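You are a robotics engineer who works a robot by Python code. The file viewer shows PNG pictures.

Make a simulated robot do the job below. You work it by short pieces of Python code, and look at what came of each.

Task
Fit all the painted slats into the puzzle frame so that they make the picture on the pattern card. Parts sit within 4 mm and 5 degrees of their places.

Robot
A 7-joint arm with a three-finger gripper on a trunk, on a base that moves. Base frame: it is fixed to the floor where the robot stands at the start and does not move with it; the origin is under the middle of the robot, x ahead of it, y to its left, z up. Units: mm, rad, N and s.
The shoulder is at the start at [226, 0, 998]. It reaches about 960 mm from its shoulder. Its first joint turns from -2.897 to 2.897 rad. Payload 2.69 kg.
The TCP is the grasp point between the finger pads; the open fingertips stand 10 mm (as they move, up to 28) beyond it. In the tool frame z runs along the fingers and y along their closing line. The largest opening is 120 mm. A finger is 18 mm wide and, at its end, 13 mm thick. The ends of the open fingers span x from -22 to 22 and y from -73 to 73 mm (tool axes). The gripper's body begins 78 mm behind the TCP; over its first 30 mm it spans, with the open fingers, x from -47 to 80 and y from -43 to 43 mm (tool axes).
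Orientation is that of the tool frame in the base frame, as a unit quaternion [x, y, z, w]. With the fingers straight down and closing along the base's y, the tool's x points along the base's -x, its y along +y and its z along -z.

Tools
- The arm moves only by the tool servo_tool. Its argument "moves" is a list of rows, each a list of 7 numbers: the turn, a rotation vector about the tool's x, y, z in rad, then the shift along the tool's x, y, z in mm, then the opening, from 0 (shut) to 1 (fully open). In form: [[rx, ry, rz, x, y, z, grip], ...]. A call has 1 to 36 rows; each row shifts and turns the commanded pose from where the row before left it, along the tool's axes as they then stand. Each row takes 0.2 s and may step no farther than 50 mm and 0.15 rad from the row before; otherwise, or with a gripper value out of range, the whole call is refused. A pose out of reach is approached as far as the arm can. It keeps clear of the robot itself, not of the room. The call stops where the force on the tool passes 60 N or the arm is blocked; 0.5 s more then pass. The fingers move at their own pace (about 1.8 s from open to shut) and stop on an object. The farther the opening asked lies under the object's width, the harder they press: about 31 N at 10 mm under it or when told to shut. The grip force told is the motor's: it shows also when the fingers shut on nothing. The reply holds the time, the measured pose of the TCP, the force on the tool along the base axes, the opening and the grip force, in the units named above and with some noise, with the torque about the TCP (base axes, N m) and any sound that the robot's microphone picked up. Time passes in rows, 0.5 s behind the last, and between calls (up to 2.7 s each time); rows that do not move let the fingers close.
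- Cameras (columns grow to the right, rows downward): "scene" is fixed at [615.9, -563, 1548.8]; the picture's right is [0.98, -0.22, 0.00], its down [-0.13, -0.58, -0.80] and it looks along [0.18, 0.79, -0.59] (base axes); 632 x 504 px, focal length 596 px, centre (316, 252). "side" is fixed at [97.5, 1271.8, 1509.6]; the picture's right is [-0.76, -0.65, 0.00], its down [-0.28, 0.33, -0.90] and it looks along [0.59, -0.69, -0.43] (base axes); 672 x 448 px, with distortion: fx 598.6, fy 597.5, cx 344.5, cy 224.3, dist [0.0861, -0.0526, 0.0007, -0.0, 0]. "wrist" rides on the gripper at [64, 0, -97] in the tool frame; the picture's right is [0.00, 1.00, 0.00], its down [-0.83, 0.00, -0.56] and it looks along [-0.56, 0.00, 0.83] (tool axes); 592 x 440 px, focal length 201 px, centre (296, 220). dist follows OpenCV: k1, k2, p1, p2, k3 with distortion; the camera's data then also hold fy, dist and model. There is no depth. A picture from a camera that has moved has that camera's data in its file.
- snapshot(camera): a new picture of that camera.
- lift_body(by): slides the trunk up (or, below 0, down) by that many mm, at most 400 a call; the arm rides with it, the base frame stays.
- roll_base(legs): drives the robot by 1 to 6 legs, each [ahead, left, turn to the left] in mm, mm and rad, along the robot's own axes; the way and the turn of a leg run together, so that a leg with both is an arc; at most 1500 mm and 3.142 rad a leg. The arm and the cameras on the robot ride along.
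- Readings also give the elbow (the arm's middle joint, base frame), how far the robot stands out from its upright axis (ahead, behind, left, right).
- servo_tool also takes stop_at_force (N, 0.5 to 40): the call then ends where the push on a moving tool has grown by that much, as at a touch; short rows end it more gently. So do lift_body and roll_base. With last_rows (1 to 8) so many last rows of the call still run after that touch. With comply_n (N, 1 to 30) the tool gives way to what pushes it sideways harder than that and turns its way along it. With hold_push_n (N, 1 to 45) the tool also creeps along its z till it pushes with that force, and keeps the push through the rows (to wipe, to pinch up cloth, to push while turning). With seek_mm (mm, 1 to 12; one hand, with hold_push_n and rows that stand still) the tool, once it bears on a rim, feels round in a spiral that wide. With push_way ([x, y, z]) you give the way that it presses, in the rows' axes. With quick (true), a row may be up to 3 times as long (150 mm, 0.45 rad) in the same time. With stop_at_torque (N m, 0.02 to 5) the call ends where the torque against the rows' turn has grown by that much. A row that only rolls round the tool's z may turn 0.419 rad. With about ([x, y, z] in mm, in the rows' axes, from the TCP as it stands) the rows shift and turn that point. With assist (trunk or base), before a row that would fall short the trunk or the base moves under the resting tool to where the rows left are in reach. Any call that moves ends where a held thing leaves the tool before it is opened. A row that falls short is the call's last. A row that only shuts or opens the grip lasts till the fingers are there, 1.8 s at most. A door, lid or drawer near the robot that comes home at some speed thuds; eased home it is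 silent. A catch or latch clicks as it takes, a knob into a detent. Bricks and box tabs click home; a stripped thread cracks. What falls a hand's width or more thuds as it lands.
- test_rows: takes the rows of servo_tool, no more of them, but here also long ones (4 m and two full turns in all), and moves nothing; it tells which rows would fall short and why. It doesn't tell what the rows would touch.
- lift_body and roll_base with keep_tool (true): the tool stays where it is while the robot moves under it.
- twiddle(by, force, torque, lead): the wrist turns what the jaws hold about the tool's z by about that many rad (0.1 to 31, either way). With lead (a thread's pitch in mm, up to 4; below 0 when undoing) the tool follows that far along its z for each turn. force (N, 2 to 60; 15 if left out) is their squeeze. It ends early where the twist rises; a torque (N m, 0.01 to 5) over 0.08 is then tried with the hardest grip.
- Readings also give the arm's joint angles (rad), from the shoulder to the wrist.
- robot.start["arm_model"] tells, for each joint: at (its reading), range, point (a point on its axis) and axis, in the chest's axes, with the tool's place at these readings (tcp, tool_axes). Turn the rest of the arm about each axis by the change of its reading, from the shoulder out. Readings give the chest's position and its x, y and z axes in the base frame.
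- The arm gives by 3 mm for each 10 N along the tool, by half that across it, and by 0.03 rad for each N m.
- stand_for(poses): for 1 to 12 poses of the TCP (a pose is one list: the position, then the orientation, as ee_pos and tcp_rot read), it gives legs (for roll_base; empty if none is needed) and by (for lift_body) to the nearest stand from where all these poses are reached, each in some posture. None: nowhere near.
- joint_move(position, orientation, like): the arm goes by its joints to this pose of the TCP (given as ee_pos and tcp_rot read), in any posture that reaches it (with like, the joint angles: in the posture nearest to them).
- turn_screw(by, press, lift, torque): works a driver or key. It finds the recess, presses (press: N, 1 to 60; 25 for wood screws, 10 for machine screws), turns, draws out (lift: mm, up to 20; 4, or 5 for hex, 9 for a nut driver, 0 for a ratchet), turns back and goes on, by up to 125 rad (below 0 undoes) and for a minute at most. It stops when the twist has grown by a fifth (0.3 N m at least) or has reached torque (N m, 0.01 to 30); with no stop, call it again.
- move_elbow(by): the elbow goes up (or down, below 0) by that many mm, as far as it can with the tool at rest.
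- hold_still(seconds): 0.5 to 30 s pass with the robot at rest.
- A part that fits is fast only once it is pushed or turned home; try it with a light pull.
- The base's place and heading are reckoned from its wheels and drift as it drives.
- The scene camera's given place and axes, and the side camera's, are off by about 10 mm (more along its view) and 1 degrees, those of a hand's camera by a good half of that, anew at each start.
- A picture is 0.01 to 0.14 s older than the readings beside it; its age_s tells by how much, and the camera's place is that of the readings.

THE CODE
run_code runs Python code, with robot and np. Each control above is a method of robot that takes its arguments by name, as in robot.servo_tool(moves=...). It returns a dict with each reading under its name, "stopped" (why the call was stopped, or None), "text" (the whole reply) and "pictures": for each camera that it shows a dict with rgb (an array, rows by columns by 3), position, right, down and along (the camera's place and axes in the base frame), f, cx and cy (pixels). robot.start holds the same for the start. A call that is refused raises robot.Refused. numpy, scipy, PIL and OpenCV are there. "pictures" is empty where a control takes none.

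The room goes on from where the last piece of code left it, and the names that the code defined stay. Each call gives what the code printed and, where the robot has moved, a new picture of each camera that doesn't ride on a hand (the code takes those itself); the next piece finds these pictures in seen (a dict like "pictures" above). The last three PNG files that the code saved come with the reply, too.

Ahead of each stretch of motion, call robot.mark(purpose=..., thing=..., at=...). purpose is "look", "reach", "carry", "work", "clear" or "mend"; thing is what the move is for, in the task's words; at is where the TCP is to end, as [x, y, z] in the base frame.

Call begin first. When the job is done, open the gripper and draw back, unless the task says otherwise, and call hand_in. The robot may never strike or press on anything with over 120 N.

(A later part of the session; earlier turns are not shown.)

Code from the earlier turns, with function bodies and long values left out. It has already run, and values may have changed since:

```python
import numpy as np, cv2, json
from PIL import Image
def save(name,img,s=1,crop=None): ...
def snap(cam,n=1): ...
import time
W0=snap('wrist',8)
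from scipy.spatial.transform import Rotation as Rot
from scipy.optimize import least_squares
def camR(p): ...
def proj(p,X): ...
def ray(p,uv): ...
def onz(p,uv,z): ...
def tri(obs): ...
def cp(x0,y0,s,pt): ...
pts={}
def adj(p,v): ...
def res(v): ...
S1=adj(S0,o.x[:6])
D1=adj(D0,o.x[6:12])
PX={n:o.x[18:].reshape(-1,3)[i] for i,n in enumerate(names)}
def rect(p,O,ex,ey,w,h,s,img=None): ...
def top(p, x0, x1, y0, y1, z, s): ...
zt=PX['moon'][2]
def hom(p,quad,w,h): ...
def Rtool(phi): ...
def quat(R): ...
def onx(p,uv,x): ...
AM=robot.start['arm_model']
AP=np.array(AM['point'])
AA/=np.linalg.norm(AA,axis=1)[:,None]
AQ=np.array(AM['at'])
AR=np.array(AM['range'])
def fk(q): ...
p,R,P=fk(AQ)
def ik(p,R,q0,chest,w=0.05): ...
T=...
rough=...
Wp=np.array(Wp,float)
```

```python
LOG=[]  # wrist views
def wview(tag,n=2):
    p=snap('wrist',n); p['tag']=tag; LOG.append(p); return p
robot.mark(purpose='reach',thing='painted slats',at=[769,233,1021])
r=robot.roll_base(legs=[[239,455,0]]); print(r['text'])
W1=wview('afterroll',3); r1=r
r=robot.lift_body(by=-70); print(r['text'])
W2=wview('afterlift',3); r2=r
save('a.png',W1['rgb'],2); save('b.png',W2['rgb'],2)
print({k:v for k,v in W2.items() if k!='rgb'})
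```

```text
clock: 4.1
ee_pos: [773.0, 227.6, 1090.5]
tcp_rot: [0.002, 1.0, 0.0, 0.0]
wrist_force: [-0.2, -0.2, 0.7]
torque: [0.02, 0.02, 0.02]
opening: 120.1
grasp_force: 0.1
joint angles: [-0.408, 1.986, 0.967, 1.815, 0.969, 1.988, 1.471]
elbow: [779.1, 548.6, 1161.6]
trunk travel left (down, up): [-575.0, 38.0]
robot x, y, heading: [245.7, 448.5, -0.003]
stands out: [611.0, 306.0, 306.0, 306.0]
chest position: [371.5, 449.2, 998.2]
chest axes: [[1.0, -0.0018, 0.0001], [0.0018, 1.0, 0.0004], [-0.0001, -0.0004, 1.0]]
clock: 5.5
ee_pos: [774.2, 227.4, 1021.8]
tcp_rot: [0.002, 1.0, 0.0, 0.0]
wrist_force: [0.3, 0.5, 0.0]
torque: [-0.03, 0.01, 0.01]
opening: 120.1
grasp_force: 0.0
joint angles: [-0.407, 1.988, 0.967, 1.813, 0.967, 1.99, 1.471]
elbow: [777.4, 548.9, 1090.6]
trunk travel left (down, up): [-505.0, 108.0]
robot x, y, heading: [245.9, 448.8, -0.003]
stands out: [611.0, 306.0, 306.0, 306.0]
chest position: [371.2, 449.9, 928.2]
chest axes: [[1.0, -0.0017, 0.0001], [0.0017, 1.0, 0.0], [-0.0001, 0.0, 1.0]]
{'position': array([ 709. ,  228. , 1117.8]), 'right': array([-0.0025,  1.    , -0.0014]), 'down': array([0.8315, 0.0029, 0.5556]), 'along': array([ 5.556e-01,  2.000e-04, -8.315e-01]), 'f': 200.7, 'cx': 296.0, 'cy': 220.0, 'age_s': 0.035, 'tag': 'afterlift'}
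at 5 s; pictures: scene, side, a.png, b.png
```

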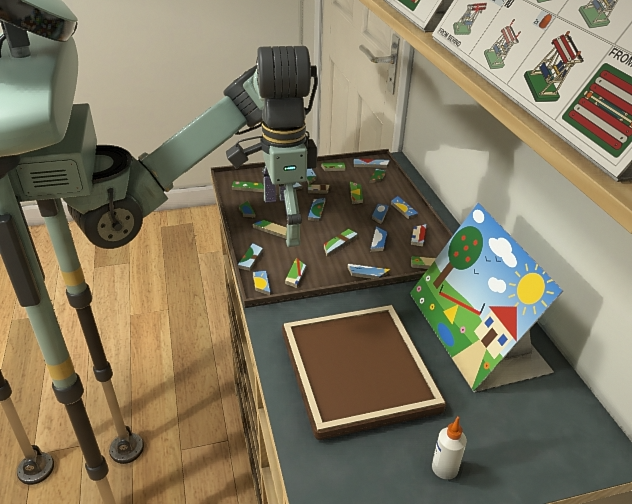

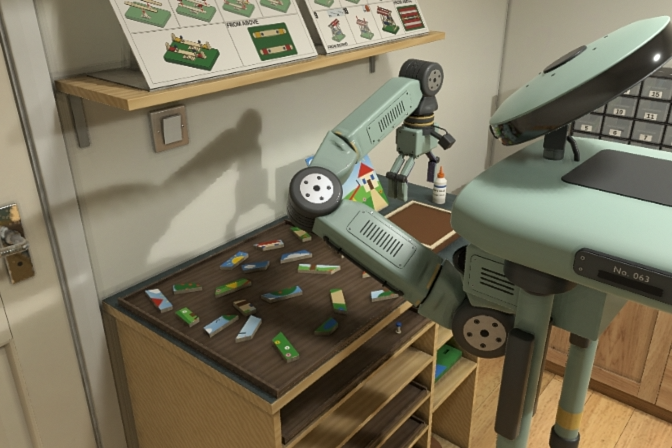

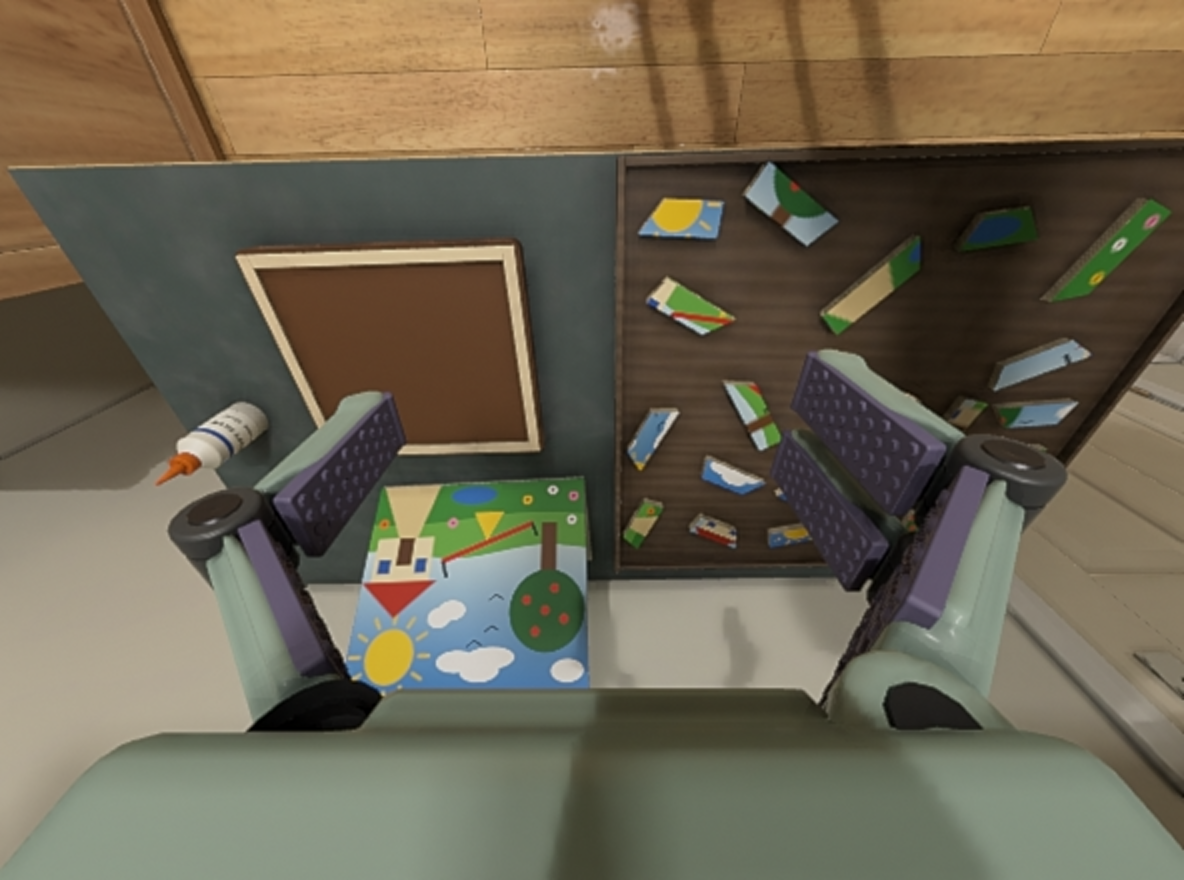

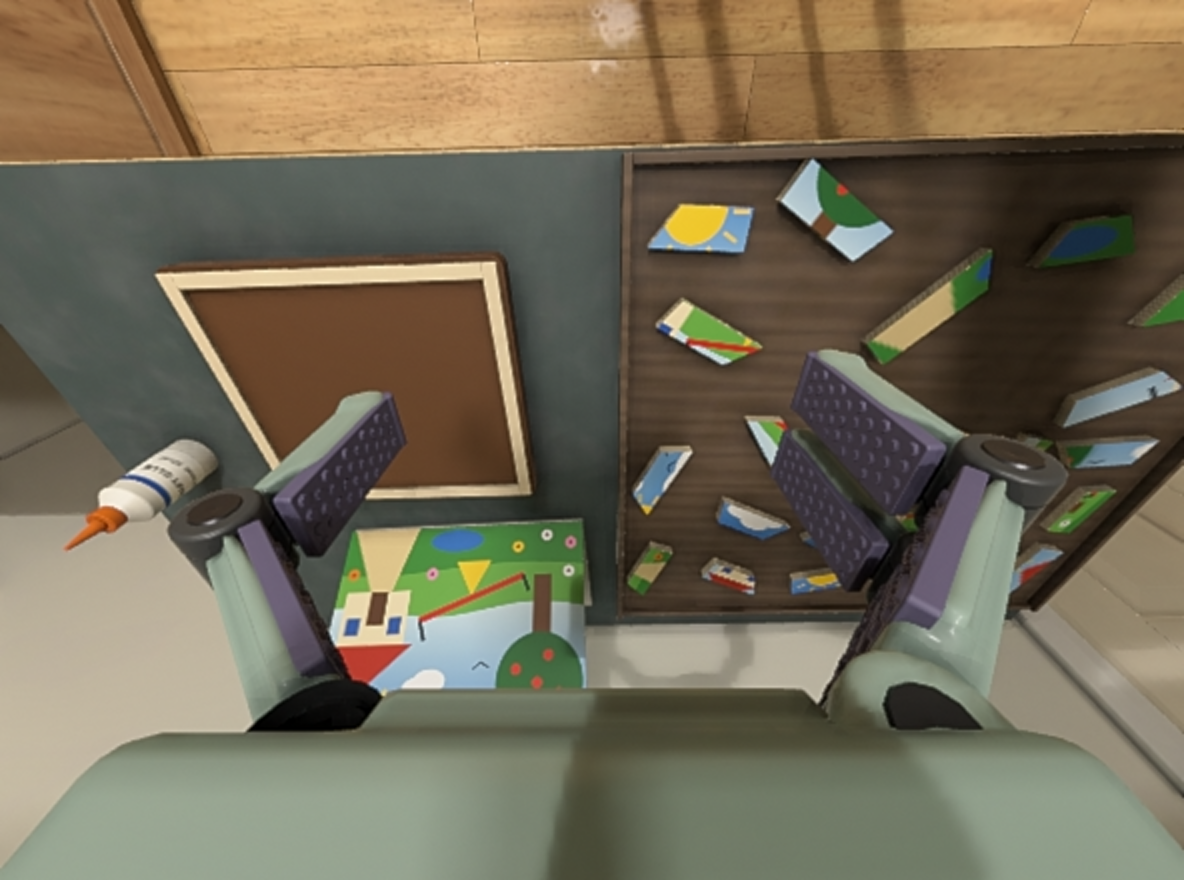

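```python
t=time.time()
for i in range(4):
    s=robot.snapshot(camera='wrist'); p=s['pictures']['wrist']; print(p['position'],p['right'],p['along'])
print(time.time()-t)
save('a.png',W2['rgb'],6,(70,115,290,265))
save('b.png',W2['rgb'],6,(305,70,515,200))
save('c.png',W1['rgb'],8,(165,225,305,350))
```

```text
[ 709.   228.  1117.8] [-0.0025  1.     -0.0014] [ 5.556e-01  2.000e-04 -8.315e-01]
[ 709.   228.  1117.8] [-0.0025  1.     -0.0014] [ 5.556e-01  2.000e-04 -8.315e-01]
[ 709.   228.  1117.8] [-0.0025  1.     -0.0014] [ 5.556e-01  2.000e-04 -8.315e-01]
[ 709.   228.  1117.8] [-0.0025  1.     -0.0014] [ 5.556e-01  2.000e-04 -8.315e-01]
2.189164400100708
at 5 s; pictures: a.png, b.png, c.png
```

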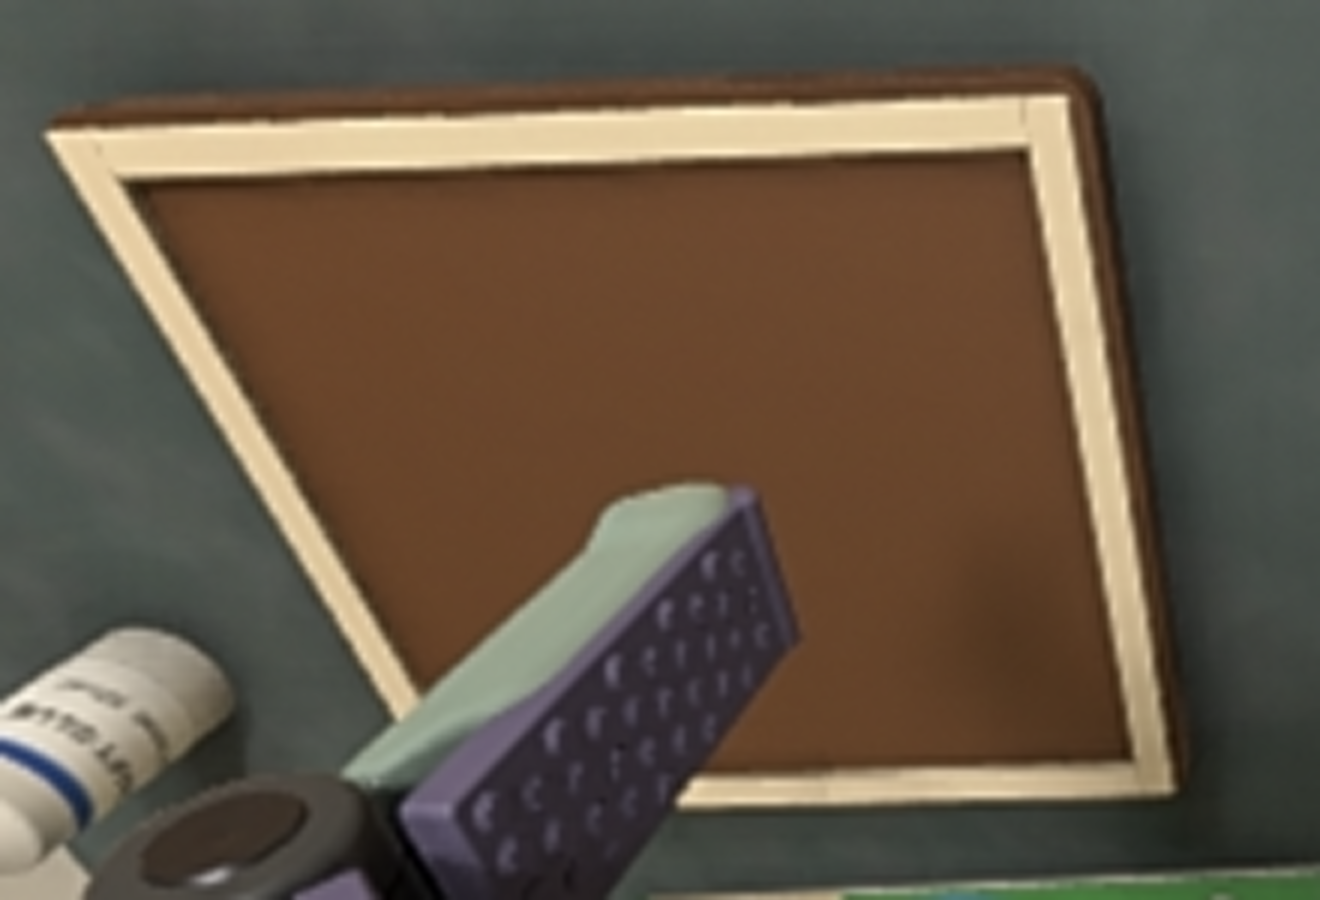

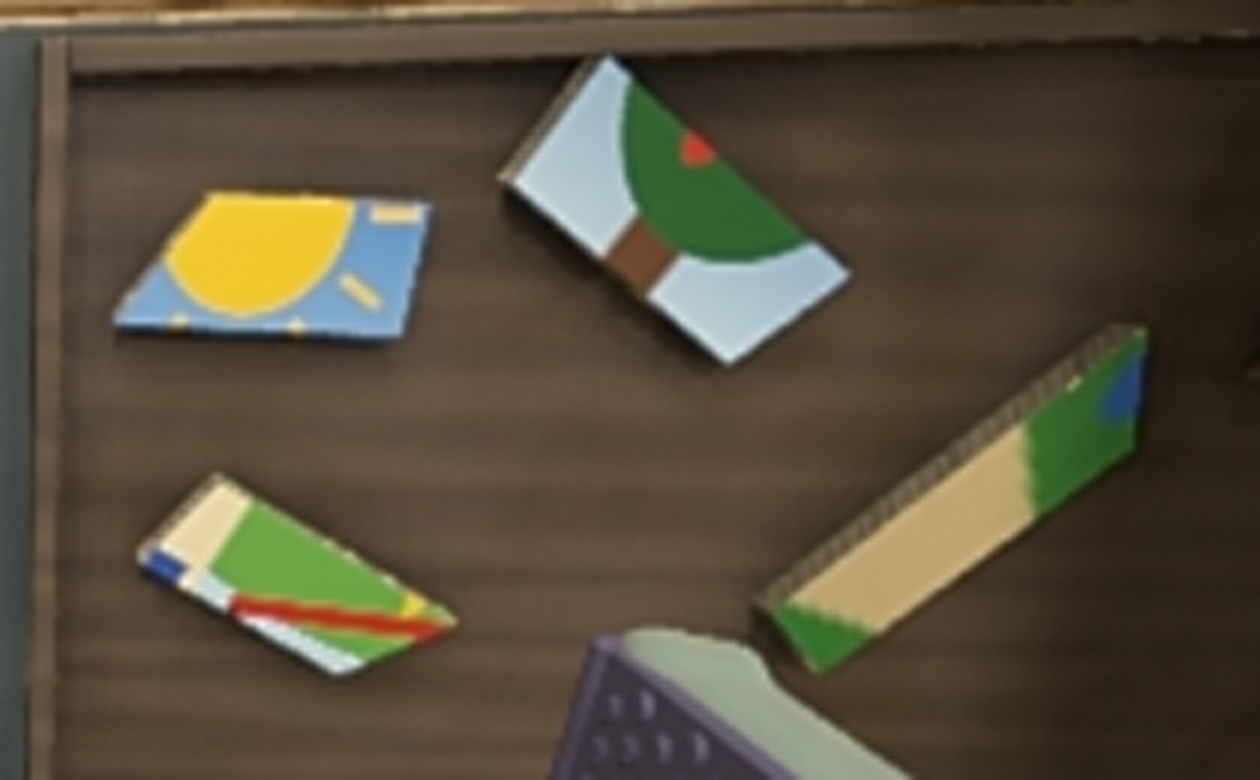

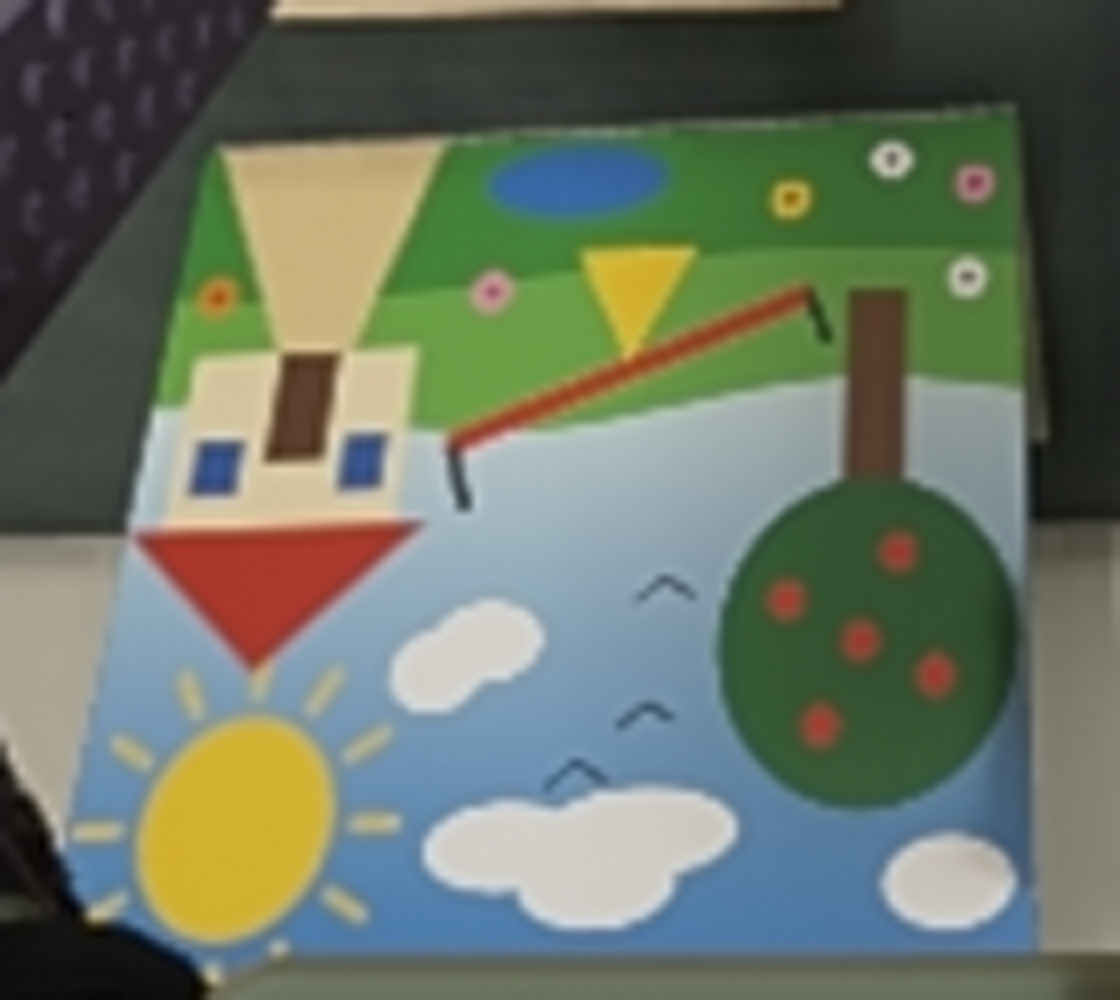

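```python
RC={'R2':[(260,90),(215,262),(163,252),(215,60)],'L2':[(327,117),(408,175),(402,228),(295,163)],'R0':[(583,145),(755,95),(770,150),(630,193)],
'R3':[(850,95),(990,160),(970,207),(855,150)],'R5':[(1180,125),(1122,268),(1075,250),(1135,95)],'L0':[(665,217),(783,288),(735,325),(635,262)],
'M0':[(878,295),(990,348),(978,405),(822,332)],'M5':[(580,380),(400,338),(440,292),(585,322)],'L5':[(250,320),(236,425),(180,438),(195,318)],
'M2':[(352,548),(185,562),(200,507),(310,498)],'R4':[(460,475),(440,565),(388,560),(412,452)],'L1':[(678,622),(530,565),(530,505),(700,572)],
'L4':[(860,435),(978,597),(912,605),(815,465)],'M1':[(1068,540),(1143,373),(1178,425),(1125,540)],'M3':[(402,643),(280,703),(238,678),(392,592)],
'L6':[(278,930),(325,793),(388,780),(330,945)],'M6':[(482,888),(608,870),(590,925),(520,938)],'R6':[(660,850),(778,718),(815,752),(685,892)],
'M4':[(1042,717),(1160,780),(1120,818),(983,745)],'L3':[(978,1000),(839,916),(885,878),(1008,953)],'R1':[(1147,951),(1042,945),(1043,891),(1187,895)]}
C3={n:np.array([[1150-y/2.2,800-x/2.2,zt] for x,y in c]) for n,c in RC.items()}
# coarse: similarity from the old frame to the arm's frame
ob=[]
for n,q in [('fD',(44,132)),('fA',(1067,96)),('fB',(1175,792))]: ob.append((W2,PX[n],cp(70,115,6,q)))
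for n,qs in [('R1',[(209,193),(432,204),(402,338),(112,323)]),('L3',[(609,54),(851,273),(729,367),(513,184)]),('M4',[(338,676),(140,556),(222,482),(458,622)]),('R6',[(1135,447),(819,673),(773,607),(1147,329)])]:
    for i,q in enumerate(qs): ob.append((W2,C3[n][i],cp(305,70,6,q)))
for n,q in [('glue',(65,549)),('cBL',(583,519)),('cBR',(356,530))]: ob.append((W2,PX[n],np.array(q)/2))
for n,q in [('fA',(517,244)),('fB',(540,451)),('fD',(236,254)),('glue',(156,485)),('cBL',(584,476)),('cBR',(385,486)),('fl_w',(1119,245)),('fl_y',(1097,278)),('fl_p',(1152,219))]: ob.append((W1,PX[n],np.array(q)/2))
cen=np.array([850,300,835.])
def sim(v,X): return cen+(1+v[6])*(X-cen)@Rot.from_rotvec(v[3:6]).as_matrix().T+v[:3]
def f(v): return np.r_[np.concatenate([proj(p,sim(v,X))-uv for p,X,uv in ob]),v[6]/0.02]
o=least_squares(f,np.zeros(7),x_scale='jac',loss='soft_l1'); vs=o.x; print(np.round(vs,4),np.std(o.fun)); print(np.round(o.fun,1))
def simcam(v,p):
    q=dict(p); R=Rot.from_rotvec(v[3:6]).as_matrix(); q['position']=sim(v,p['position'])
    for k in('right','down','along'): q[k]=R@p[k]
    return q
S2=simcam(vs,S1); D2=simcam(vs,D1)
for n in ['fA','fB','fC','fD','moon','fl_w','glue','cBL','cTL']: print(n,sim(vs,PX[n]).round(1))
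for n in sorted(C3,key=lambda s:(s[1],'LMR'.index(s[0]))):
    c=sim(vs,C3[n]); e=(c[1]-c[0]+c[2]-c[3])[:2]; e/=np.linalg.norm(e); u=(c[:,:2]-c[:,:2].mean(0))@np.array([e,[e[1],-e[0]]]).T
    print(n,c.mean(0).round(),round(np.degrees(np.arctan2(e[1],e[0]))),'top',round(u[1,0]-u[0,0],1),'bot',round(u[2,0]-u[3,0],1),'slantL',round(u[3,0]-u[0,0],1),'slantR',round(u[2,0]-u[1,0],1),'w',round((u[2,1]+u[3,1]-u[0,1]-u[1,1])/2,1))
```

```text
[ 9.1628e+00  3.2116e+00 -5.5684e+00 -2.4000e-03  1.2000e-03  2.4000e-03
  1.4000e-02] 0.9405696440676456
[ 0.5 -0.9  0.6 -0.1  0.3 -0.5 -0.9 -0.6  0.2  0.1  0.6 -0.6 -1.   0.4
  0.4  0.4  0.4  0.5 -0.6 -0.6 -0.   0.   0.6 -0.3  0.1  1.2  0.6  1.3
  0.1  0.7  3.6 -3.8 -0.9 -0.1 -0.4  1.1  1.1  0.5  1.1 -0.1 -0.2  0.7
 -0.4  0.5 -1.8  0.3 -0.1 -1.1 -1.3 -0.2  0.1 -0.4 -0.4  0.5 -1.   0.8
 -0.2 -1.1 -0.9 -0.6 -0.4  0.1  0.7]
fA [757.4 166.4 839. ]
fB [954.2 173.4 838.8]
fC [962.3 -50.5 839.4]
fD [764.3 -57.  839.6]
moon [1042.4  498.7  826.5]
fl_w [757.  658.6 826.5]
glue [ 928.9 -138.2  927.4]
cBL [1010.1  218.5  817.4]
cTL [1116.8  228.3 1001.2]
L0 [1037.  486.  826.] -121 top 63.5 bot 54.5 slantL -0.9 slantR -9.9 w 25.5
M0 [1004.  388.  827.] -115 top 57.1 bot 79.4 slantL -16.1 slantR 6.2 w 26.3
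R0 [1096.  495.  826.] -73 top 82.6 bot 67.5 slantL 14.4 slantR -0.6 w 26.8
L1 [902. 529. 827.] 69 top 73.1 bot 84.2 slantL -1.1 slantR 10.0 w 25.5
M1 [947. 290. 827.] -24 top 84.4 bot 58.4 slantL 10.9 slantR -15.2 w 24.3
R1 [739. 301. 827.] 88 top 48.5 bot 66.4 slantL -17.4 slantR 0.5 w 25.7
L2 [1084.  646.  826.] -123 top 45.9 bot 57.7 slantL -0.7 slantR 11.1 w 23.9
M2 [919. 690. 826.] 95 top 77.2 bot 50.9 slantL 17.4 slantR -9.0 w 24.6
R2 [1086.  712.  826.] 165 top 81.9 bot 91.7 slantL -8.0 slantR 1.7 w 24.0
L3 [731. 382. 827.] 59 top 74.9 bot 66.4 slantL -0.6 slantR -9.0 w 25.8
M3 [861. 659. 826.] 118 top 62.6 bot 81.3 slantL -6.9 slantR 11.7 w 21.1
R3 [1093.  388.  827.] -115 top 71.1 bot 59.2 slantL 13.0 slantR 1.0 w 22.7
L4 [921. 400. 827.] -144 top 92.4 bot 78.5 slantL -0.8 slantR -14.6 w 25.9
M4 [811. 314. 827.] -118 top 61.7 bot 71.6 slantL -17.9 slantR -8.0 w 24.2
R4 [926. 614. 826.] 168 top 42.5 bot 51.0 slantL -5.5 slantR 2.9 w 23.9
L5 [989. 711. 826.] 173 top 48.8 bot 55.7 slantL 2.3 slantR 9.2 w 25.0
M5 [1009.  580.  826.] 78 top 85.2 bot 68.2 slantL 3.5 slantR -13.4 w 25.6
R5 [1078.  291.  827.] 159 top 71.1 bot 76.6 slantL -5.2 slantR 0.3 w 23.8
L6 [765. 658. 826.] -19 top 66.8 bot 80.6 slantL 1.3 slantR 15.2 w 25.2
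M6 [746. 556. 827.] -81 top 58.7 bot 32.8 slantL 13.7 slantR -12.2 w 24.6
R6 [793. 472. 827.] -42 top 81.6 bot 88.1 slantL -6.5 slantR -0.1 w 22.4
at 5 s; pictures: none, as the robot has not moved
```

```python
from scipy.ndimage import map_coordinates, gaussian_filter1d
from scipy.sparse import lil_matrix
NAMES=sorted(C3,key=lambda s:(s[1],'LMR'.index(s[0])))
# nominal wrist mount
CM=np.array([64,0,-97.])
def Rq(q): return Rot.from_quat(q).as_matrix()
Rt=Rq(r2['tcp_rot']); print((W2['position']-r2['ee_pos'])@Rt, camR(W2)@Rt)
Rt=Rq(r1['tcp_rot']); print((W1['position']-r1['ee_pos'])@Rt, camR(W1)@Rt)
Rt=Rq(robot.start['tcp_rot']); print((W0['position']-robot.start['ee_pos'])@Rt, camR(W0)@Rt)
def measure_edge(img,a,b,rng=2.5,trim=0.12,mask=None,step=1.5,minc=12,sig=0.6):
    # a,b pixel ends (continuous coords). returns points on the strongest colour edge near the segment
    d=b-a; L=np.linalg.norm(d)
    if not np.isfinite(L) or L<4 or L>2000: return None
    d=d/L; n=np.array([d[1],-d[0]])
    m=max(trim*L if L<40 else min(trim*L,5),1.5)
    s=np.arange(m,L-m+1e-6,step)
    if len(s)<2: return None
    P=a+s[:,None]*d
    H,W=img.shape[:2]
    ok=(P[:,0]>4)&(P[:,0]<W-4)&(P[:,1]>4)&(P[:,1]<H-4)
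    P=P[ok]
    if mask is not None and len(P): P=P[~mask[P[:,1].astype(int),P[:,0].astype(int)]]
    if len(P)<3: return None
    t=np.arange(-rng-1,rng+1.01,0.25)
    Q=P[:,None,None,:]+t[None,:,None,None]*n+np.array([-.6,0,.6])[None,None,:,None]*d-0.5
    v=np.stack([cv2.remap(img,Q[:,:,k,0].astype(np.float32),Q[:,:,k,1].astype(np.float32),cv2.INTER_CUBIC) for k in range(3)]).mean(0)
    g=gaussian_filter1d(v,sig/0.25,axis=1,order=1)/0.25
    g=np.sqrt((g**2).mean(-1))
    gw=g*np.exp(-0.5*(t/(rng*1.2))**2)
    gw[:,:4]=0; gw[:,-4:]=0
    ismax=np.zeros_like(g,bool); ismax[:,1:-1]=(g[:,1:-1]>=g[:,:-2])&(g[:,1:-1]>=g[:,2:])
    gw=gw*ismax
    i=gw.argmax(1); k=np.arange(len(P)); good=(gw[k,i]>0)&(g[k,i]>minc*0.4)
    i=np.clip(i,1,len(t)-2)
    den=g[k,i-1]-2*g[k,i]+g[k,i+1]; off=t[i]+0.25*0.5*(g[k,i-1]-g[k,i+1])/np.where(np.abs(den)>1e-9,den,-1e-9)
    if good.sum()<3: return None
    return (P+off[:,None]*n)[good], g[k,i][good]
def fitline(pts,w,a,b):
    d=(b-a)/np.linalg.norm(b-a); n=np.array([d[1],-d[0]]); s=(pts-a)@d; o=(pts-a)@n
    w0=np.clip(w,0,40)/40; s0=s.mean(); A=np.c_[np.ones_like(s),s-s0]
    c=np.array([np.median(o),0])
    for sc in(0.8,0.5,0.35,0.3,0.3):
        ww=w0/(1+((o-A@c)/sc)**2)**2
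        c=np.linalg.solve(A.T@(A*ww[:,None])+np.diag([1e-9,1e-3]),A.T@(ww*o))
    N=ww.sum(); m=(ww*s).sum()/N; sd=np.sqrt((ww*(s-m)**2).sum()/N)
    ss=np.array([m-sd,m+sd]); oo=c[0]+c[1]*(ss-s0)
    return a+ss[:,None]*d+oo[:,None]*n, N, N/w0.sum()
def slat_local(sh,w): # sh: u of TL,TR,BR,BL ; local axes: u right, v up
    return np.array([[sh[0],w/2],[sh[1],w/2],[sh[2],-w/2],[sh[3],-w/2]])
def place2(loc,pose,z):
    c,s=np.cos(pose[2]),np.sin(pose[2])
    return np.c_[pose[0]+loc[:,0]*c-loc[:,1]*s,pose[1]+loc[:,0]*s+loc[:,1]*c,np.full(len(loc),z)]
M={'slat':{},'tray':{}}
for n in NAMES:
    c=sim(vs,C3[n]); e=(c[1]-c[0]+c[2]-c[3])[:2]; e/=np.linalg.norm(e); u=(c[:,:2]-c[:,:2].mean(0))@e
    M['slat'][n]=u; M['tray'][n]=np.r_[c[:,:2].mean(0),np.arctan2(e[1],e[0])]
def overlay(p,polys,s=2,crop=None,name='a.png',ptsl=None):
    img=p['rgb']; x0=y0=0
    if crop is not None: x0,y0,x1,y1=crop; img=img[y0:y1,x0:x1]
    im=np.clip(cv2.resize(img.astype(np.float32),None,fx=s,fy=s,interpolation=cv2.INTER_CUBIC),0,255).astype(np.uint8).copy()
    for X in polys:
        if ((X-p['position'])@p['along']).min()<10: continue
        uv=(proj(p,X)-[x0,y0])*s-0.5
        cv2.polylines(im,[np.round(uv*16).astype(np.int32)],True,(255,0,255),1,cv2.LINE_AA,4)
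    if ptsl is not None:
        for q in ptsl: cv2.circle(im,tuple(np.round(((q-[x0,y0])*s-.5)*16).astype(int)),32,(0,255,255),-1,cv2.LINE_AA,4)
    Image.fromarray(im).save(name)
polys=[place2(slat_local(M['slat'][n],24.6),M['tray'][n],826.5) for n in NAMES]
overlay(W1,polys,4,(305,70,592,290),'a.png'); overlay(S2,polys,5,(220,150,450,300),'b.png')
```

```text
[ 65.20187839   0.33919624 -96.        ] [[ 0.00649996  0.999982    0.0014    ]
 [-0.83148175  0.00622596 -0.5556    ]
 [-0.55559476  0.00242239  0.8315    ]]
[ 6.38006896e+01  4.47986208e-02 -9.75000000e+01] [[ 0.00599997  0.999984   -0.0014    ]
 [-0.83088975  0.00422358 -0.5563    ]
 [-0.55628675  0.00442517  0.8309    ]]
[ 66.1006678    0.26779933 -97.9       ] [[ 5.69999060e-03  9.99990600e-01  3.00000000e-04]
 [-8.31591937e-01  4.86319194e-03 -5.55500000e-01]
 [-5.55495089e-01  3.01099509e-03  8.31600000e-01]]
at 5 s; pictures: a.png, b.png
```

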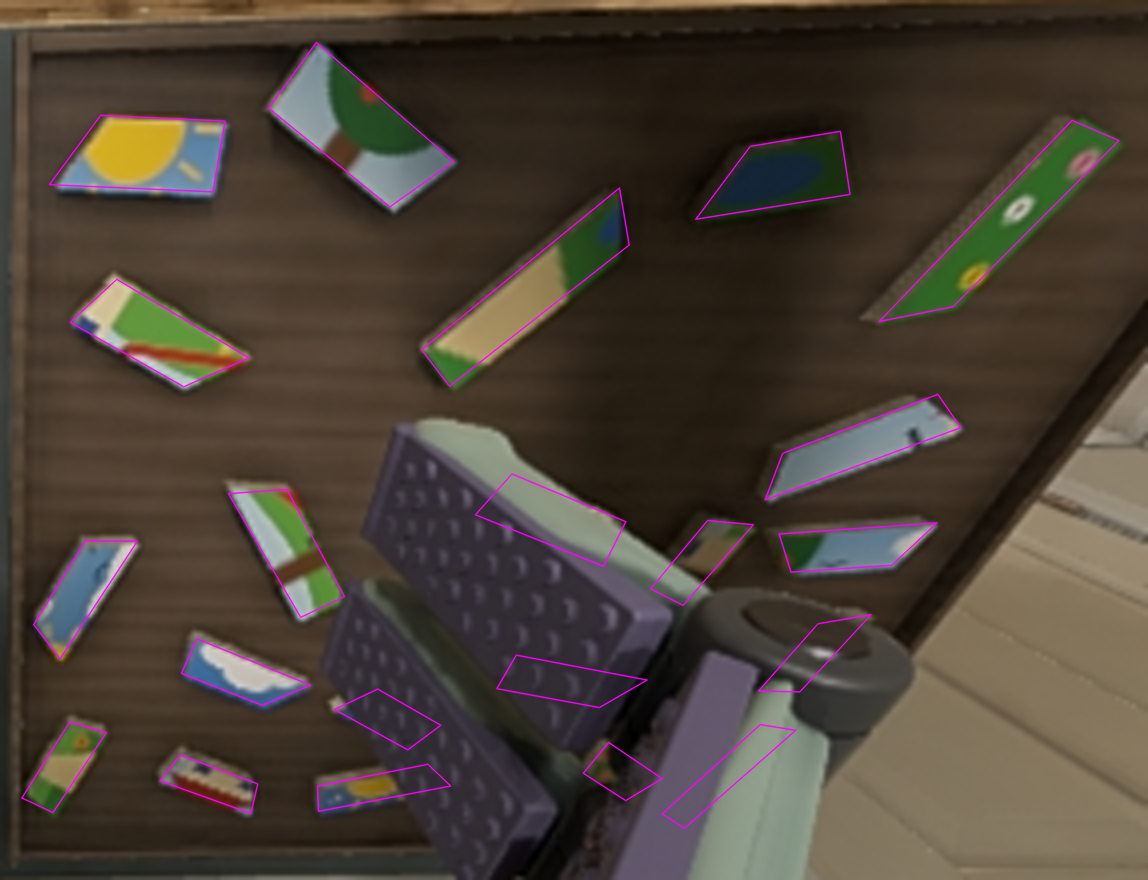

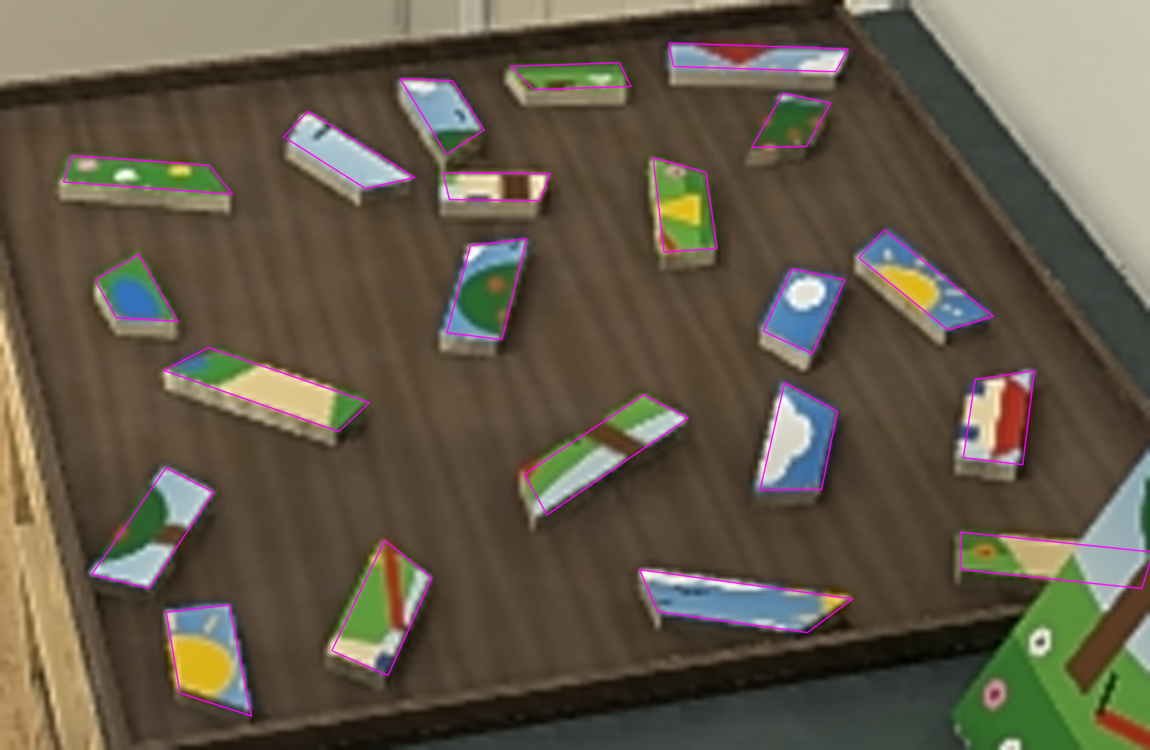

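```python
from scipy.sparse import csr_matrix
# ---- parameter store
V={}; PRI={}
def setp(k,val,prior=None,sig=None):
    V[k]=np.atleast_1d(np.array(val,float))
    if sig is not None: PRI[k]=(np.atleast_1d(np.array(val if prior is None else prior,float)),np.ones(len(V[k]))*np.array(sig,float))
for n in NAMES:
    setp('sh'+n,M['slat'][n],sig=4); setp('tr'+n,M['tray'][n],sig=[6,6,.15])
setp('w',24.6,sig=2); setp('ztray',826.5,sig=10); setp('th',10,sig=2)
setp('fr',[859.5,58,-np.pi/2+0.034],sig=[10,10,.05]); setp('zrim',839,sig=10); setp('fdim',[224,198,203,177],sig=5)
setp('mount',np.zeros(6),sig=[4,4,4,.008,.008,.008])
VIEWS={}
def addview(k,p,kind,present,**kw):
    VIEWS[k]=dict(p=p,kind=kind,present=dict(present),**kw)
    setp('cam'+k,np.zeros(6),sig=[.4,.4,.4,.0007,.0007,.0007] if kind=='wrist' else [15,15,15,.02,.02,.02])
def cam(k,V=V):
    vw=VIEWS[k]; p=vw['p']; d=V['cam'+k]; R=camR(p); pos=p['position']
    if vw['kind']=='wrist':
        m=V['mount']; pos=pos+m[:3]@R; R=cv2.Rodrigues(m[3:])[0].T@R
    R=R@cv2.Rodrigues(d[3:])[0].T
    q=dict(p); q['position']=pos+d[:3]; q['right'],q['down'],q['along']=R
    return q
def rectpoly(a,b): return np.array([[-a/2,b/2],[a/2,b/2],[a/2,-b/2],[-a/2,-b/2]])
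def poly(o,V=V):
    t,n=o
    if t=='tr': return place2(slat_local(V['sh'+n],V['w'][0]),V['tr'+n],V['ztray'][0])
    if t=='trb': return place2(slat_local(V['sh'+n],V['w'][0]),V['tr'+n],V['ztray'][0]-V['th'][0])
    if t=='pl': return place2(slat_local(V['sh'+n[:2]],V['w'][0]),V['pl'+n],V['zpl'][0])
    if t=='fo': return place2(rectpoly(*V['fdim'][:2]),V['fr'],V['zrim'][0])
    if t=='fi': return place2(rectpoly(*V['fdim'][2:]),V['fr'],V['zrim'][0])
def deps(o):
    t,n=o
    if t=='tr': return ['sh'+n,'w','tr'+n,'ztray']
    if t=='trb': return ['sh'+n,'w','tr'+n,'ztray','th']
    if t=='pl': return ['sh'+n[:2],'w','pl'+n,'zpl']
    return ['fdim','fr','zrim']
def edge_res(c,X,ei,uv):
    d=ray(c,uv); a=X[ei]-c['position']; b=X[(ei+1)%4]-c['position']
    n=np.cross(a,b); n/=np.linalg.norm(n,axis=1)[:,None]
    nc=n@camR(c).T
    return (d*n).sum(1)/(d@c['along'])*c['f']/np.hypot(nc[:,0],nc[:,1])
OBS={}
def outward(X,e):
    d=X[(e+1)%4]-X[e]; n=np.array([d[1],-d[0],0]); n/=np.linalg.norm(n)
    return n if n@(X[e]-X.mean(0))>0 else -n
def measure(k,rng=2.5,objs=None):
    vw=VIEWS[k]; c=cam(k); img=vw['p']['rgb'].astype(np.float32); mask=vw.get('mask')
    if objs is None: objs=[('fo',''),('fi','')]+[(t,n) for n,t in vw['present'].items()]
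    for o in objs:
        X=poly(o); OBS.pop((k,o),None)
        if ((X-c['position'])@c['along']).min()<30: continue
        uv=proj(c,X); E=[];U=[];Wt=[]
        for e in range(4):
            a,b=uv[e],uv[(e+1)%4]; r_=rng; wt=1
            if o[0] in('tr','pl'):
                mid=(X[e]+X[(e+1)%4])/2
                if outward(X,e)@(c['position']-mid)>0:  # side face is in view
                    d=(b-a)/np.linalg.norm(b-a); sw=abs((proj(c,mid-[0,0,10])-proj(c,mid))@[d[1],-d[0]])
                    if 0.4<sw<3: wt=0.35
                    r_=min(rng,max(1.2,sw*0.6))
            m=measure_edge(img,a,b,r_,mask=mask)
            if m is None: continue
            P,N,frac=fitline(*m,a,b)
            if N<1.2 or frac<0.3: continue
            s=np.sqrt(0.1**2+0.35**2/N)/wt
            E+=[e,e];U+=list(P);Wt+=[1/s]*2
        if E: OBS[(k,o)]=(np.array(E),np.array(U),np.array(Wt))
EXTRA={}
def solve(free=None,iters=6,verbose=True,cov=False):
    keys=[k for k in V if free is None or k in free]; off={};N=0
    for k in keys: off[k]=N; N+=len(V[k])
    for it in range(iters):
        H=np.zeros((N,N)); g=np.zeros(N); allr=[]; cams={}; dc={}; pol={}; dp={}
        def eps(k,i): return 1e-5
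        for (k,o),(E,U,Wt) in OBS.items():
            ck=['cam'+k]+(['mount'] if VIEWS[k]['kind']=='wrist' else [])
            ck=[a for a in ck if a in off]; ok=[a for a in deps(o) if a in off]
            if not ck and not ok: continue
            if k not in cams:
                cams[k]=cam(k); dc[k]=[]
                for a in ck:
                    for i in range(len(V[a])):
                        V[a][i]+=1e-5; dc[k].append((off[a]+i,cam(k))); V[a][i]-=1e-5
            if o not in pol:
                pol[o]=poly(o); dp[o]=[]
                for a in ok:
                    for i in range(len(V[a])):
                        V[a][i]+=1e-5; dp[o].append((off[a]+i,poly(o))); V[a][i]-=1e-5
            r0=edge_res(cams[k],pol[o],E,U)
            J=[(edge_res(c,pol[o],E,U)-r0)/1e-5 for _,c in dc[k]]+[(edge_res(cams[k],X,E,U)-r0)/1e-5 for _,X in dp[o]]
            idx=np.array([i for i,_ in dc[k]]+[i for i,_ in dp[o]]); J=np.array(J).T
            sc=2.0 if it>=2 or iters<3 else 8.
            w=Wt**2/(1+(r0*Wt/sc)**2)
            H[np.ix_(idx,idx)]+=J.T@(J*w[:,None]); g[idx]+=J.T@(w*r0); allr+=list(r0)
        for name,(fn,ks) in EXTRA.items():
            ks=[a for a in ks if a in off]
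            if not ks: continue
            r0=np.atleast_1d(fn(V)); J=[];idx=[]
            for a in ks:
                for i in range(len(V[a])):
                    V[a][i]+=1e-5; J.append((np.atleast_1d(fn(V))-r0)/1e-5); V[a][i]-=1e-5; idx.append(off[a]+i)
            J=np.array(J).T; idx=np.array(idx); H[np.ix_(idx,idx)]+=J.T@J; g[idx]+=J.T@r0
        for k in keys:
            m,s=PRI[k]; i=np.arange(len(m))+off[k]; H[i,i]+=1/s**2; g[i]+=(V[k]-m)/s**2
        dx=-np.linalg.solve(H,g)
        for k in keys: V[k]+=dx[off[k]:off[k]+len(V[k])]
    allr=np.array(allr)
    if verbose: print('n',len(allr),'med|r|',np.median(np.abs(allr)).round(3),'p90',np.percentile(np.abs(allr),90).round(3))
    if cov:
        C=np.sqrt(np.diag(np.linalg.inv(H))); return {k:C[off[k]:off[k]+len(V[k])] for k in keys}
# masks
def polymask(shape,polys):
    m=np.zeros(shape[:2],np.uint8)
    for q in polys: cv2.fillPoly(m,[np.round(np.array(q)).astype(np.int32)],1)
    return cv2.dilate(m,np.ones((7,7),np.uint8))>0
BODY=[(0,432),(50,372),(120,362),(160,340),(410,340),(500,360),(560,380),(592,415),(592,440),(0,440)]
mopen=polymask((440,592),[BODY,[(196,195),(203,221),(160,278),(175,340),(122,366),(84,262),(92,248),(128,241),(170,197)],[(404,176),(430,177),(478,217),(520,218),(534,240),(514,264),(498,345),(505,368),(410,352),(432,296),(422,295),(384,238),(394,214),(396,203)]])
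ALLTR={n:'tr' for n in NAMES}
addview('S0',S2,'fixed',ALLTR,mask=polymask((504,632),[[pts[n][0] for n in('cTL','cTR','cBR','cBL')]]))
addview('D0',D2,'fixed',ALLTR)
addview('W1',W1,'wrist',ALLTR,mask=mopen); addview('W2',W2,'wrist',ALLTR,mask=mopen)
for n in NAMES:
    if n[0]=='L': EXTRA['sq'+n]=(lambda V,n=n:(V['sh'+n][0]-V['sh'+n][3])/0.05,['sh'+n])
    if n[0]=='R': EXTRA['sq'+n]=(lambda V,n=n:(V['sh'+n][1]-V['sh'+n][2])/0.05,['sh'+n])
    EXTRA['g'+n]=(lambda V,n=n:V['sh'+n].mean()/0.01,['sh'+n])
for r_ in range(7):
    for a,b in('LM','MR'):
        A='sh%s%d'%(a,r_);B='sh%s%d'%(b,r_)
        EXTRA['cut'+A]=(lambda V,A=A,B=B:((V[A][2]-V[A][1])-(V[B][3]-V[B][0]))/0.1,[A,B])
t=time.time()
for rng in(3,2,1.5):
    for k in VIEWS: measure(k,rng)
    sd=solve(cov=True)
print(time.time()-t)
def report():
    for k in('w','ztray','zrim','fr','fdim','mount'): print(k,V[k].round(4),sd[k].round(4))
    for r_ in range(7):
        s=[V['sh%s%d'%(a,r_)] for a in'LMR']
        print(r_,[((x[1]-x[0]).round(1).item(),(x[2]-x[3]).round(1).item()) for x in s],round(sum(x[1]-x[0]+x[2]-x[3] for x in s)/2,1))
report()
```

```text
n 572 med|r| 0.081 p90 0.738
n 576 med|r| 0.075 p90 0.456
n 574 med|r| 0.076 p90 0.441
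7.566077709197998
w [25.6852] [0.1131]
ztray [828.2853] [3.4909]
zrim [839.0935] [3.4773]
fr [860.8434  58.1123  -1.5358] [2.0563 1.9697 0.004 ]
fdim [224.088  199.2036 203.6807 178.0388] [0.853  0.7633 0.7776 0.6892]
mount [ 2.399e-01 -5.109e-01 -2.860e-02 -1.300e-03  8.000e-04 -1.000e-04] [1.7295e+00 2.3379e+00 2.9309e+00 1.1000e-03 2.3000e-03 3.4000e-03]
0 [(64.1, 50.0), (58.2, 82.3), (81.1, 71.1)] 203.4
1 [(74.1, 87.0), (85.2, 53.7), (46.0, 64.6)] 205.3
2 [(43.2, 56.7), (69.3, 46.5), (83.6, 92.9)] 196.1
3 [(75.3, 67.4), (55.9, 82.6), (73.7, 55.0)] 205.0
4 [(96.5, 79.0), (62.0, 73.0), (37.8, 44.4)] 196.4
5 [(49.7, 57.2), (88.7, 67.1), (73.1, 87.1)] 211.4
6 [(66.3, 81.6), (60.2, 32.9), (75.8, 87.8)] 202.3
at 5 s; pictures: none, as the robot has not moved
```

```python
from scipy.interpolate import PchipInterpolator
ST={'p':np.array([773.6,227.5,1021.2]),'R':Rq([0.0015,1,0,0]),'h':np.pi-0.003,'g':1.0}
HIST=[]
def plan(wps,vmax=46.,wmax=0.14,acc=22.,vend=None,minrows=1):
    # wps: list of (x,y,z,heading,grip); smooth curve from the commanded pose
    K=np.array([[*ST['p'],ST['h'],ST['g']]]+[list(w) for w in wps],float)
    sc=vmax/wmax
    d=np.maximum(np.maximum(np.linalg.norm(np.diff(K[:,:3],axis=0),axis=1),np.abs(np.diff(K[:,3]))*sc),1e-3)
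    s=np.r_[0,np.cumsum(d)]; F=PchipInterpolator(s,K,axis=0)
    ss=np.linspace(0,s[-1],1500); Q=F(ss)
    dl=np.maximum(np.linalg.norm(np.diff(Q[:,:3],axis=0),axis=1),np.abs(np.diff(Q[:,3]))*sc)+1e-9
    l=np.r_[0,np.cumsum(dl)]; L=l[-1]
    v=np.minimum(vmax,np.sqrt(2*acc*np.minimum(l,L-l)+1.0)); 
    tt=np.r_[0,np.cumsum(dl/((v[1:]+v[:-1])/2))]
    n=max(int(np.ceil(tt[-1])),minrows)
    return F(np.interp(np.linspace(0,tt[-1],n+1)[1:],tt,ss))
def rows_for(Q):
    p=ST['p'].copy(); R=ST['R'].copy(); rows=[]
    for q in Q:
        R2=Rtool(q[3]); rows.append([*Rot.from_matrix(R.T@R2).as_rotvec(),*(R.T@(q[:3]-p)),float(np.clip(q[4],0,1))]); p=q[:3]; R=R2
    return [[float(x) for x in r] for r in rows]
def run(Q,show=True,**kw):
    global LAST
    Q=np.array(Q,float); r=robot.servo_tool(moves=rows_for(Q),**kw); LAST=r
    q=Q[-1]; ST.update(p=q[:3].copy(),R=Rtool(q[3]),h=q[3],g=q[4])
    R=Rq(r['tcp_rot']); dr=Rot.from_matrix(R@ST['R'].T).as_rotvec()
    HIST.append((q.copy(),{k:v for k,v in r.items() if k!='pictures'}))
    if show: print('t',r['clock'],'rows',len(Q),'pos',r['ee_pos'],'err',np.round(r['ee_pos']-q[:3],1),'rot',dr.round(3),'F',r['wrist_force'],'open',r['opening'],r['grasp_force'],'q',np.round(r['joint angles'],2),'elb',np.round(r['elbow']),'STOP' if r['stopped'] else '',r['stopped'] or '')
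    return r
def near(h,ref): return ref+(h-ref+np.pi)%(2*np.pi)-np.pi
def gripu(n):
    s=V['sh'+n]; return (max(s[0],s[3])+min(s[1],s[2]))/2
def grasp_pose(n,du=0):
    t=V['tr'+n]; u=gripu(n)+du; return np.array([t[0]+u*np.cos(t[2]),t[1]+u*np.sin(t[2])]),t[2]
xy,h=grasp_pose('L0'); h=near(h,ST['h']); print(xy,np.degrees(h))
Q=plan([(890,345,935,ST['h']+(h-ST['h'])*0.55,0.55),(*xy,888,h,0.34)])
print(np.round(Q,2)); print(robot.test_rows(moves=rows_for(Q))['text'])
robot.mark(purpose='reach',thing='painted slat, row 1 left',at=[*xy,851])
r=run(Q); print(r['text']); print(r['pictures'].keys())
W3=wview('preL0',3); save('a.png',W3['rgb'],2)
print({k:v for k,v in W3.items() if k!='rgb'})
```

```text
[1039.52609753  489.43618314] 238.22079207888598
[[7.79750e+02 2.33840e+02 1.01525e+03 3.17000e+00 9.70000e-01]
 [7.97760e+02 2.52340e+02 9.98540e+02 3.27000e+00 8.80000e-01]
 [8.24300e+02 2.79330e+02 9.76210e+02 3.41000e+00 7.60000e-01]
 [8.52690e+02 3.07890e+02 9.55760e+02 3.54000e+00 6.50000e-01]
 [8.82310e+02 3.37390e+02 9.38670e+02 3.67000e+00 5.70000e-01]
 [9.12930e+02 3.67590e+02 9.24870e+02 3.78000e+00 5.00000e-01]
 [9.44020e+02 3.97920e+02 9.12440e+02 3.89000e+00 4.40000e-01]
 [9.75580e+02 4.28430e+02 9.01800e+02 3.99000e+00 3.90000e-01]
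 [1.00759e+03 4.59090e+02 8.93470e+02 4.08000e+00 3.60000e-01]
 [1.03115e+03 4.81500e+02 8.89140e+02 4.14000e+00 3.40000e-01]
 [1.03953e+03 4.89440e+02 8.88000e+02 4.16000e+00 3.40000e-01]]
every row is in reach
t 8.1 rows 11 pos [1040.8, 489.2, 888.9] err [ 1.3 -0.2  0.9] rot [-0.002  0.003 -0.003] F [0.6, 0.2, 0.2] open 41.4 0.0 q [-0.78  1.85  1.38  1.36  1.33  1.81  1.49] elb [ 740.  668. 1032.]  
clock: 8.1
ee_pos: [1040.8, 489.2, 888.9]
tcp_rot: [-0.485, 0.874, 0.0, -0.002]
wrist_force: [0.6, 0.2, 0.2]
torque: [0.02, -0.01, 0.04]
opening: 41.4
grasp_force: 0.0
joint angles: [-0.784, 1.848, 1.384, 1.36, 1.328, 1.806, 1.494]
elbow: [739.8, 667.7, 1031.9]
joints allow a turn about the tool's z of: [1.396, -4.538]
trunk travel left (down, up): [-505.0, 108.0]
robot x, y, heading: [245.9, 448.8, -0.003]
stands out: [847.0, 306.0, 306.0, 306.0]
chest position: [371.3, 451.0, 926.6]
chest axes: [[1.0, -0.0017, 0.0001], [0.0017, 1.0, -0.0001], [-0.0001, 0.0001, 1.0]]
dict_keys([])
{'position': array([1006.7,  435.9,  985.6]), 'right': array([-0.8524,  0.5229,  0.0014]), 'down': array([0.436 , 0.7095, 0.5535]), 'along': array([ 0.2885,  0.4724, -0.8328]), 'f': 200.7, 'cx': 296.0, 'cy': 220.0, 'age_s': 0.04, 'tag': 'preL0'}
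at 8 s; pictures: scene, side, a.png
```

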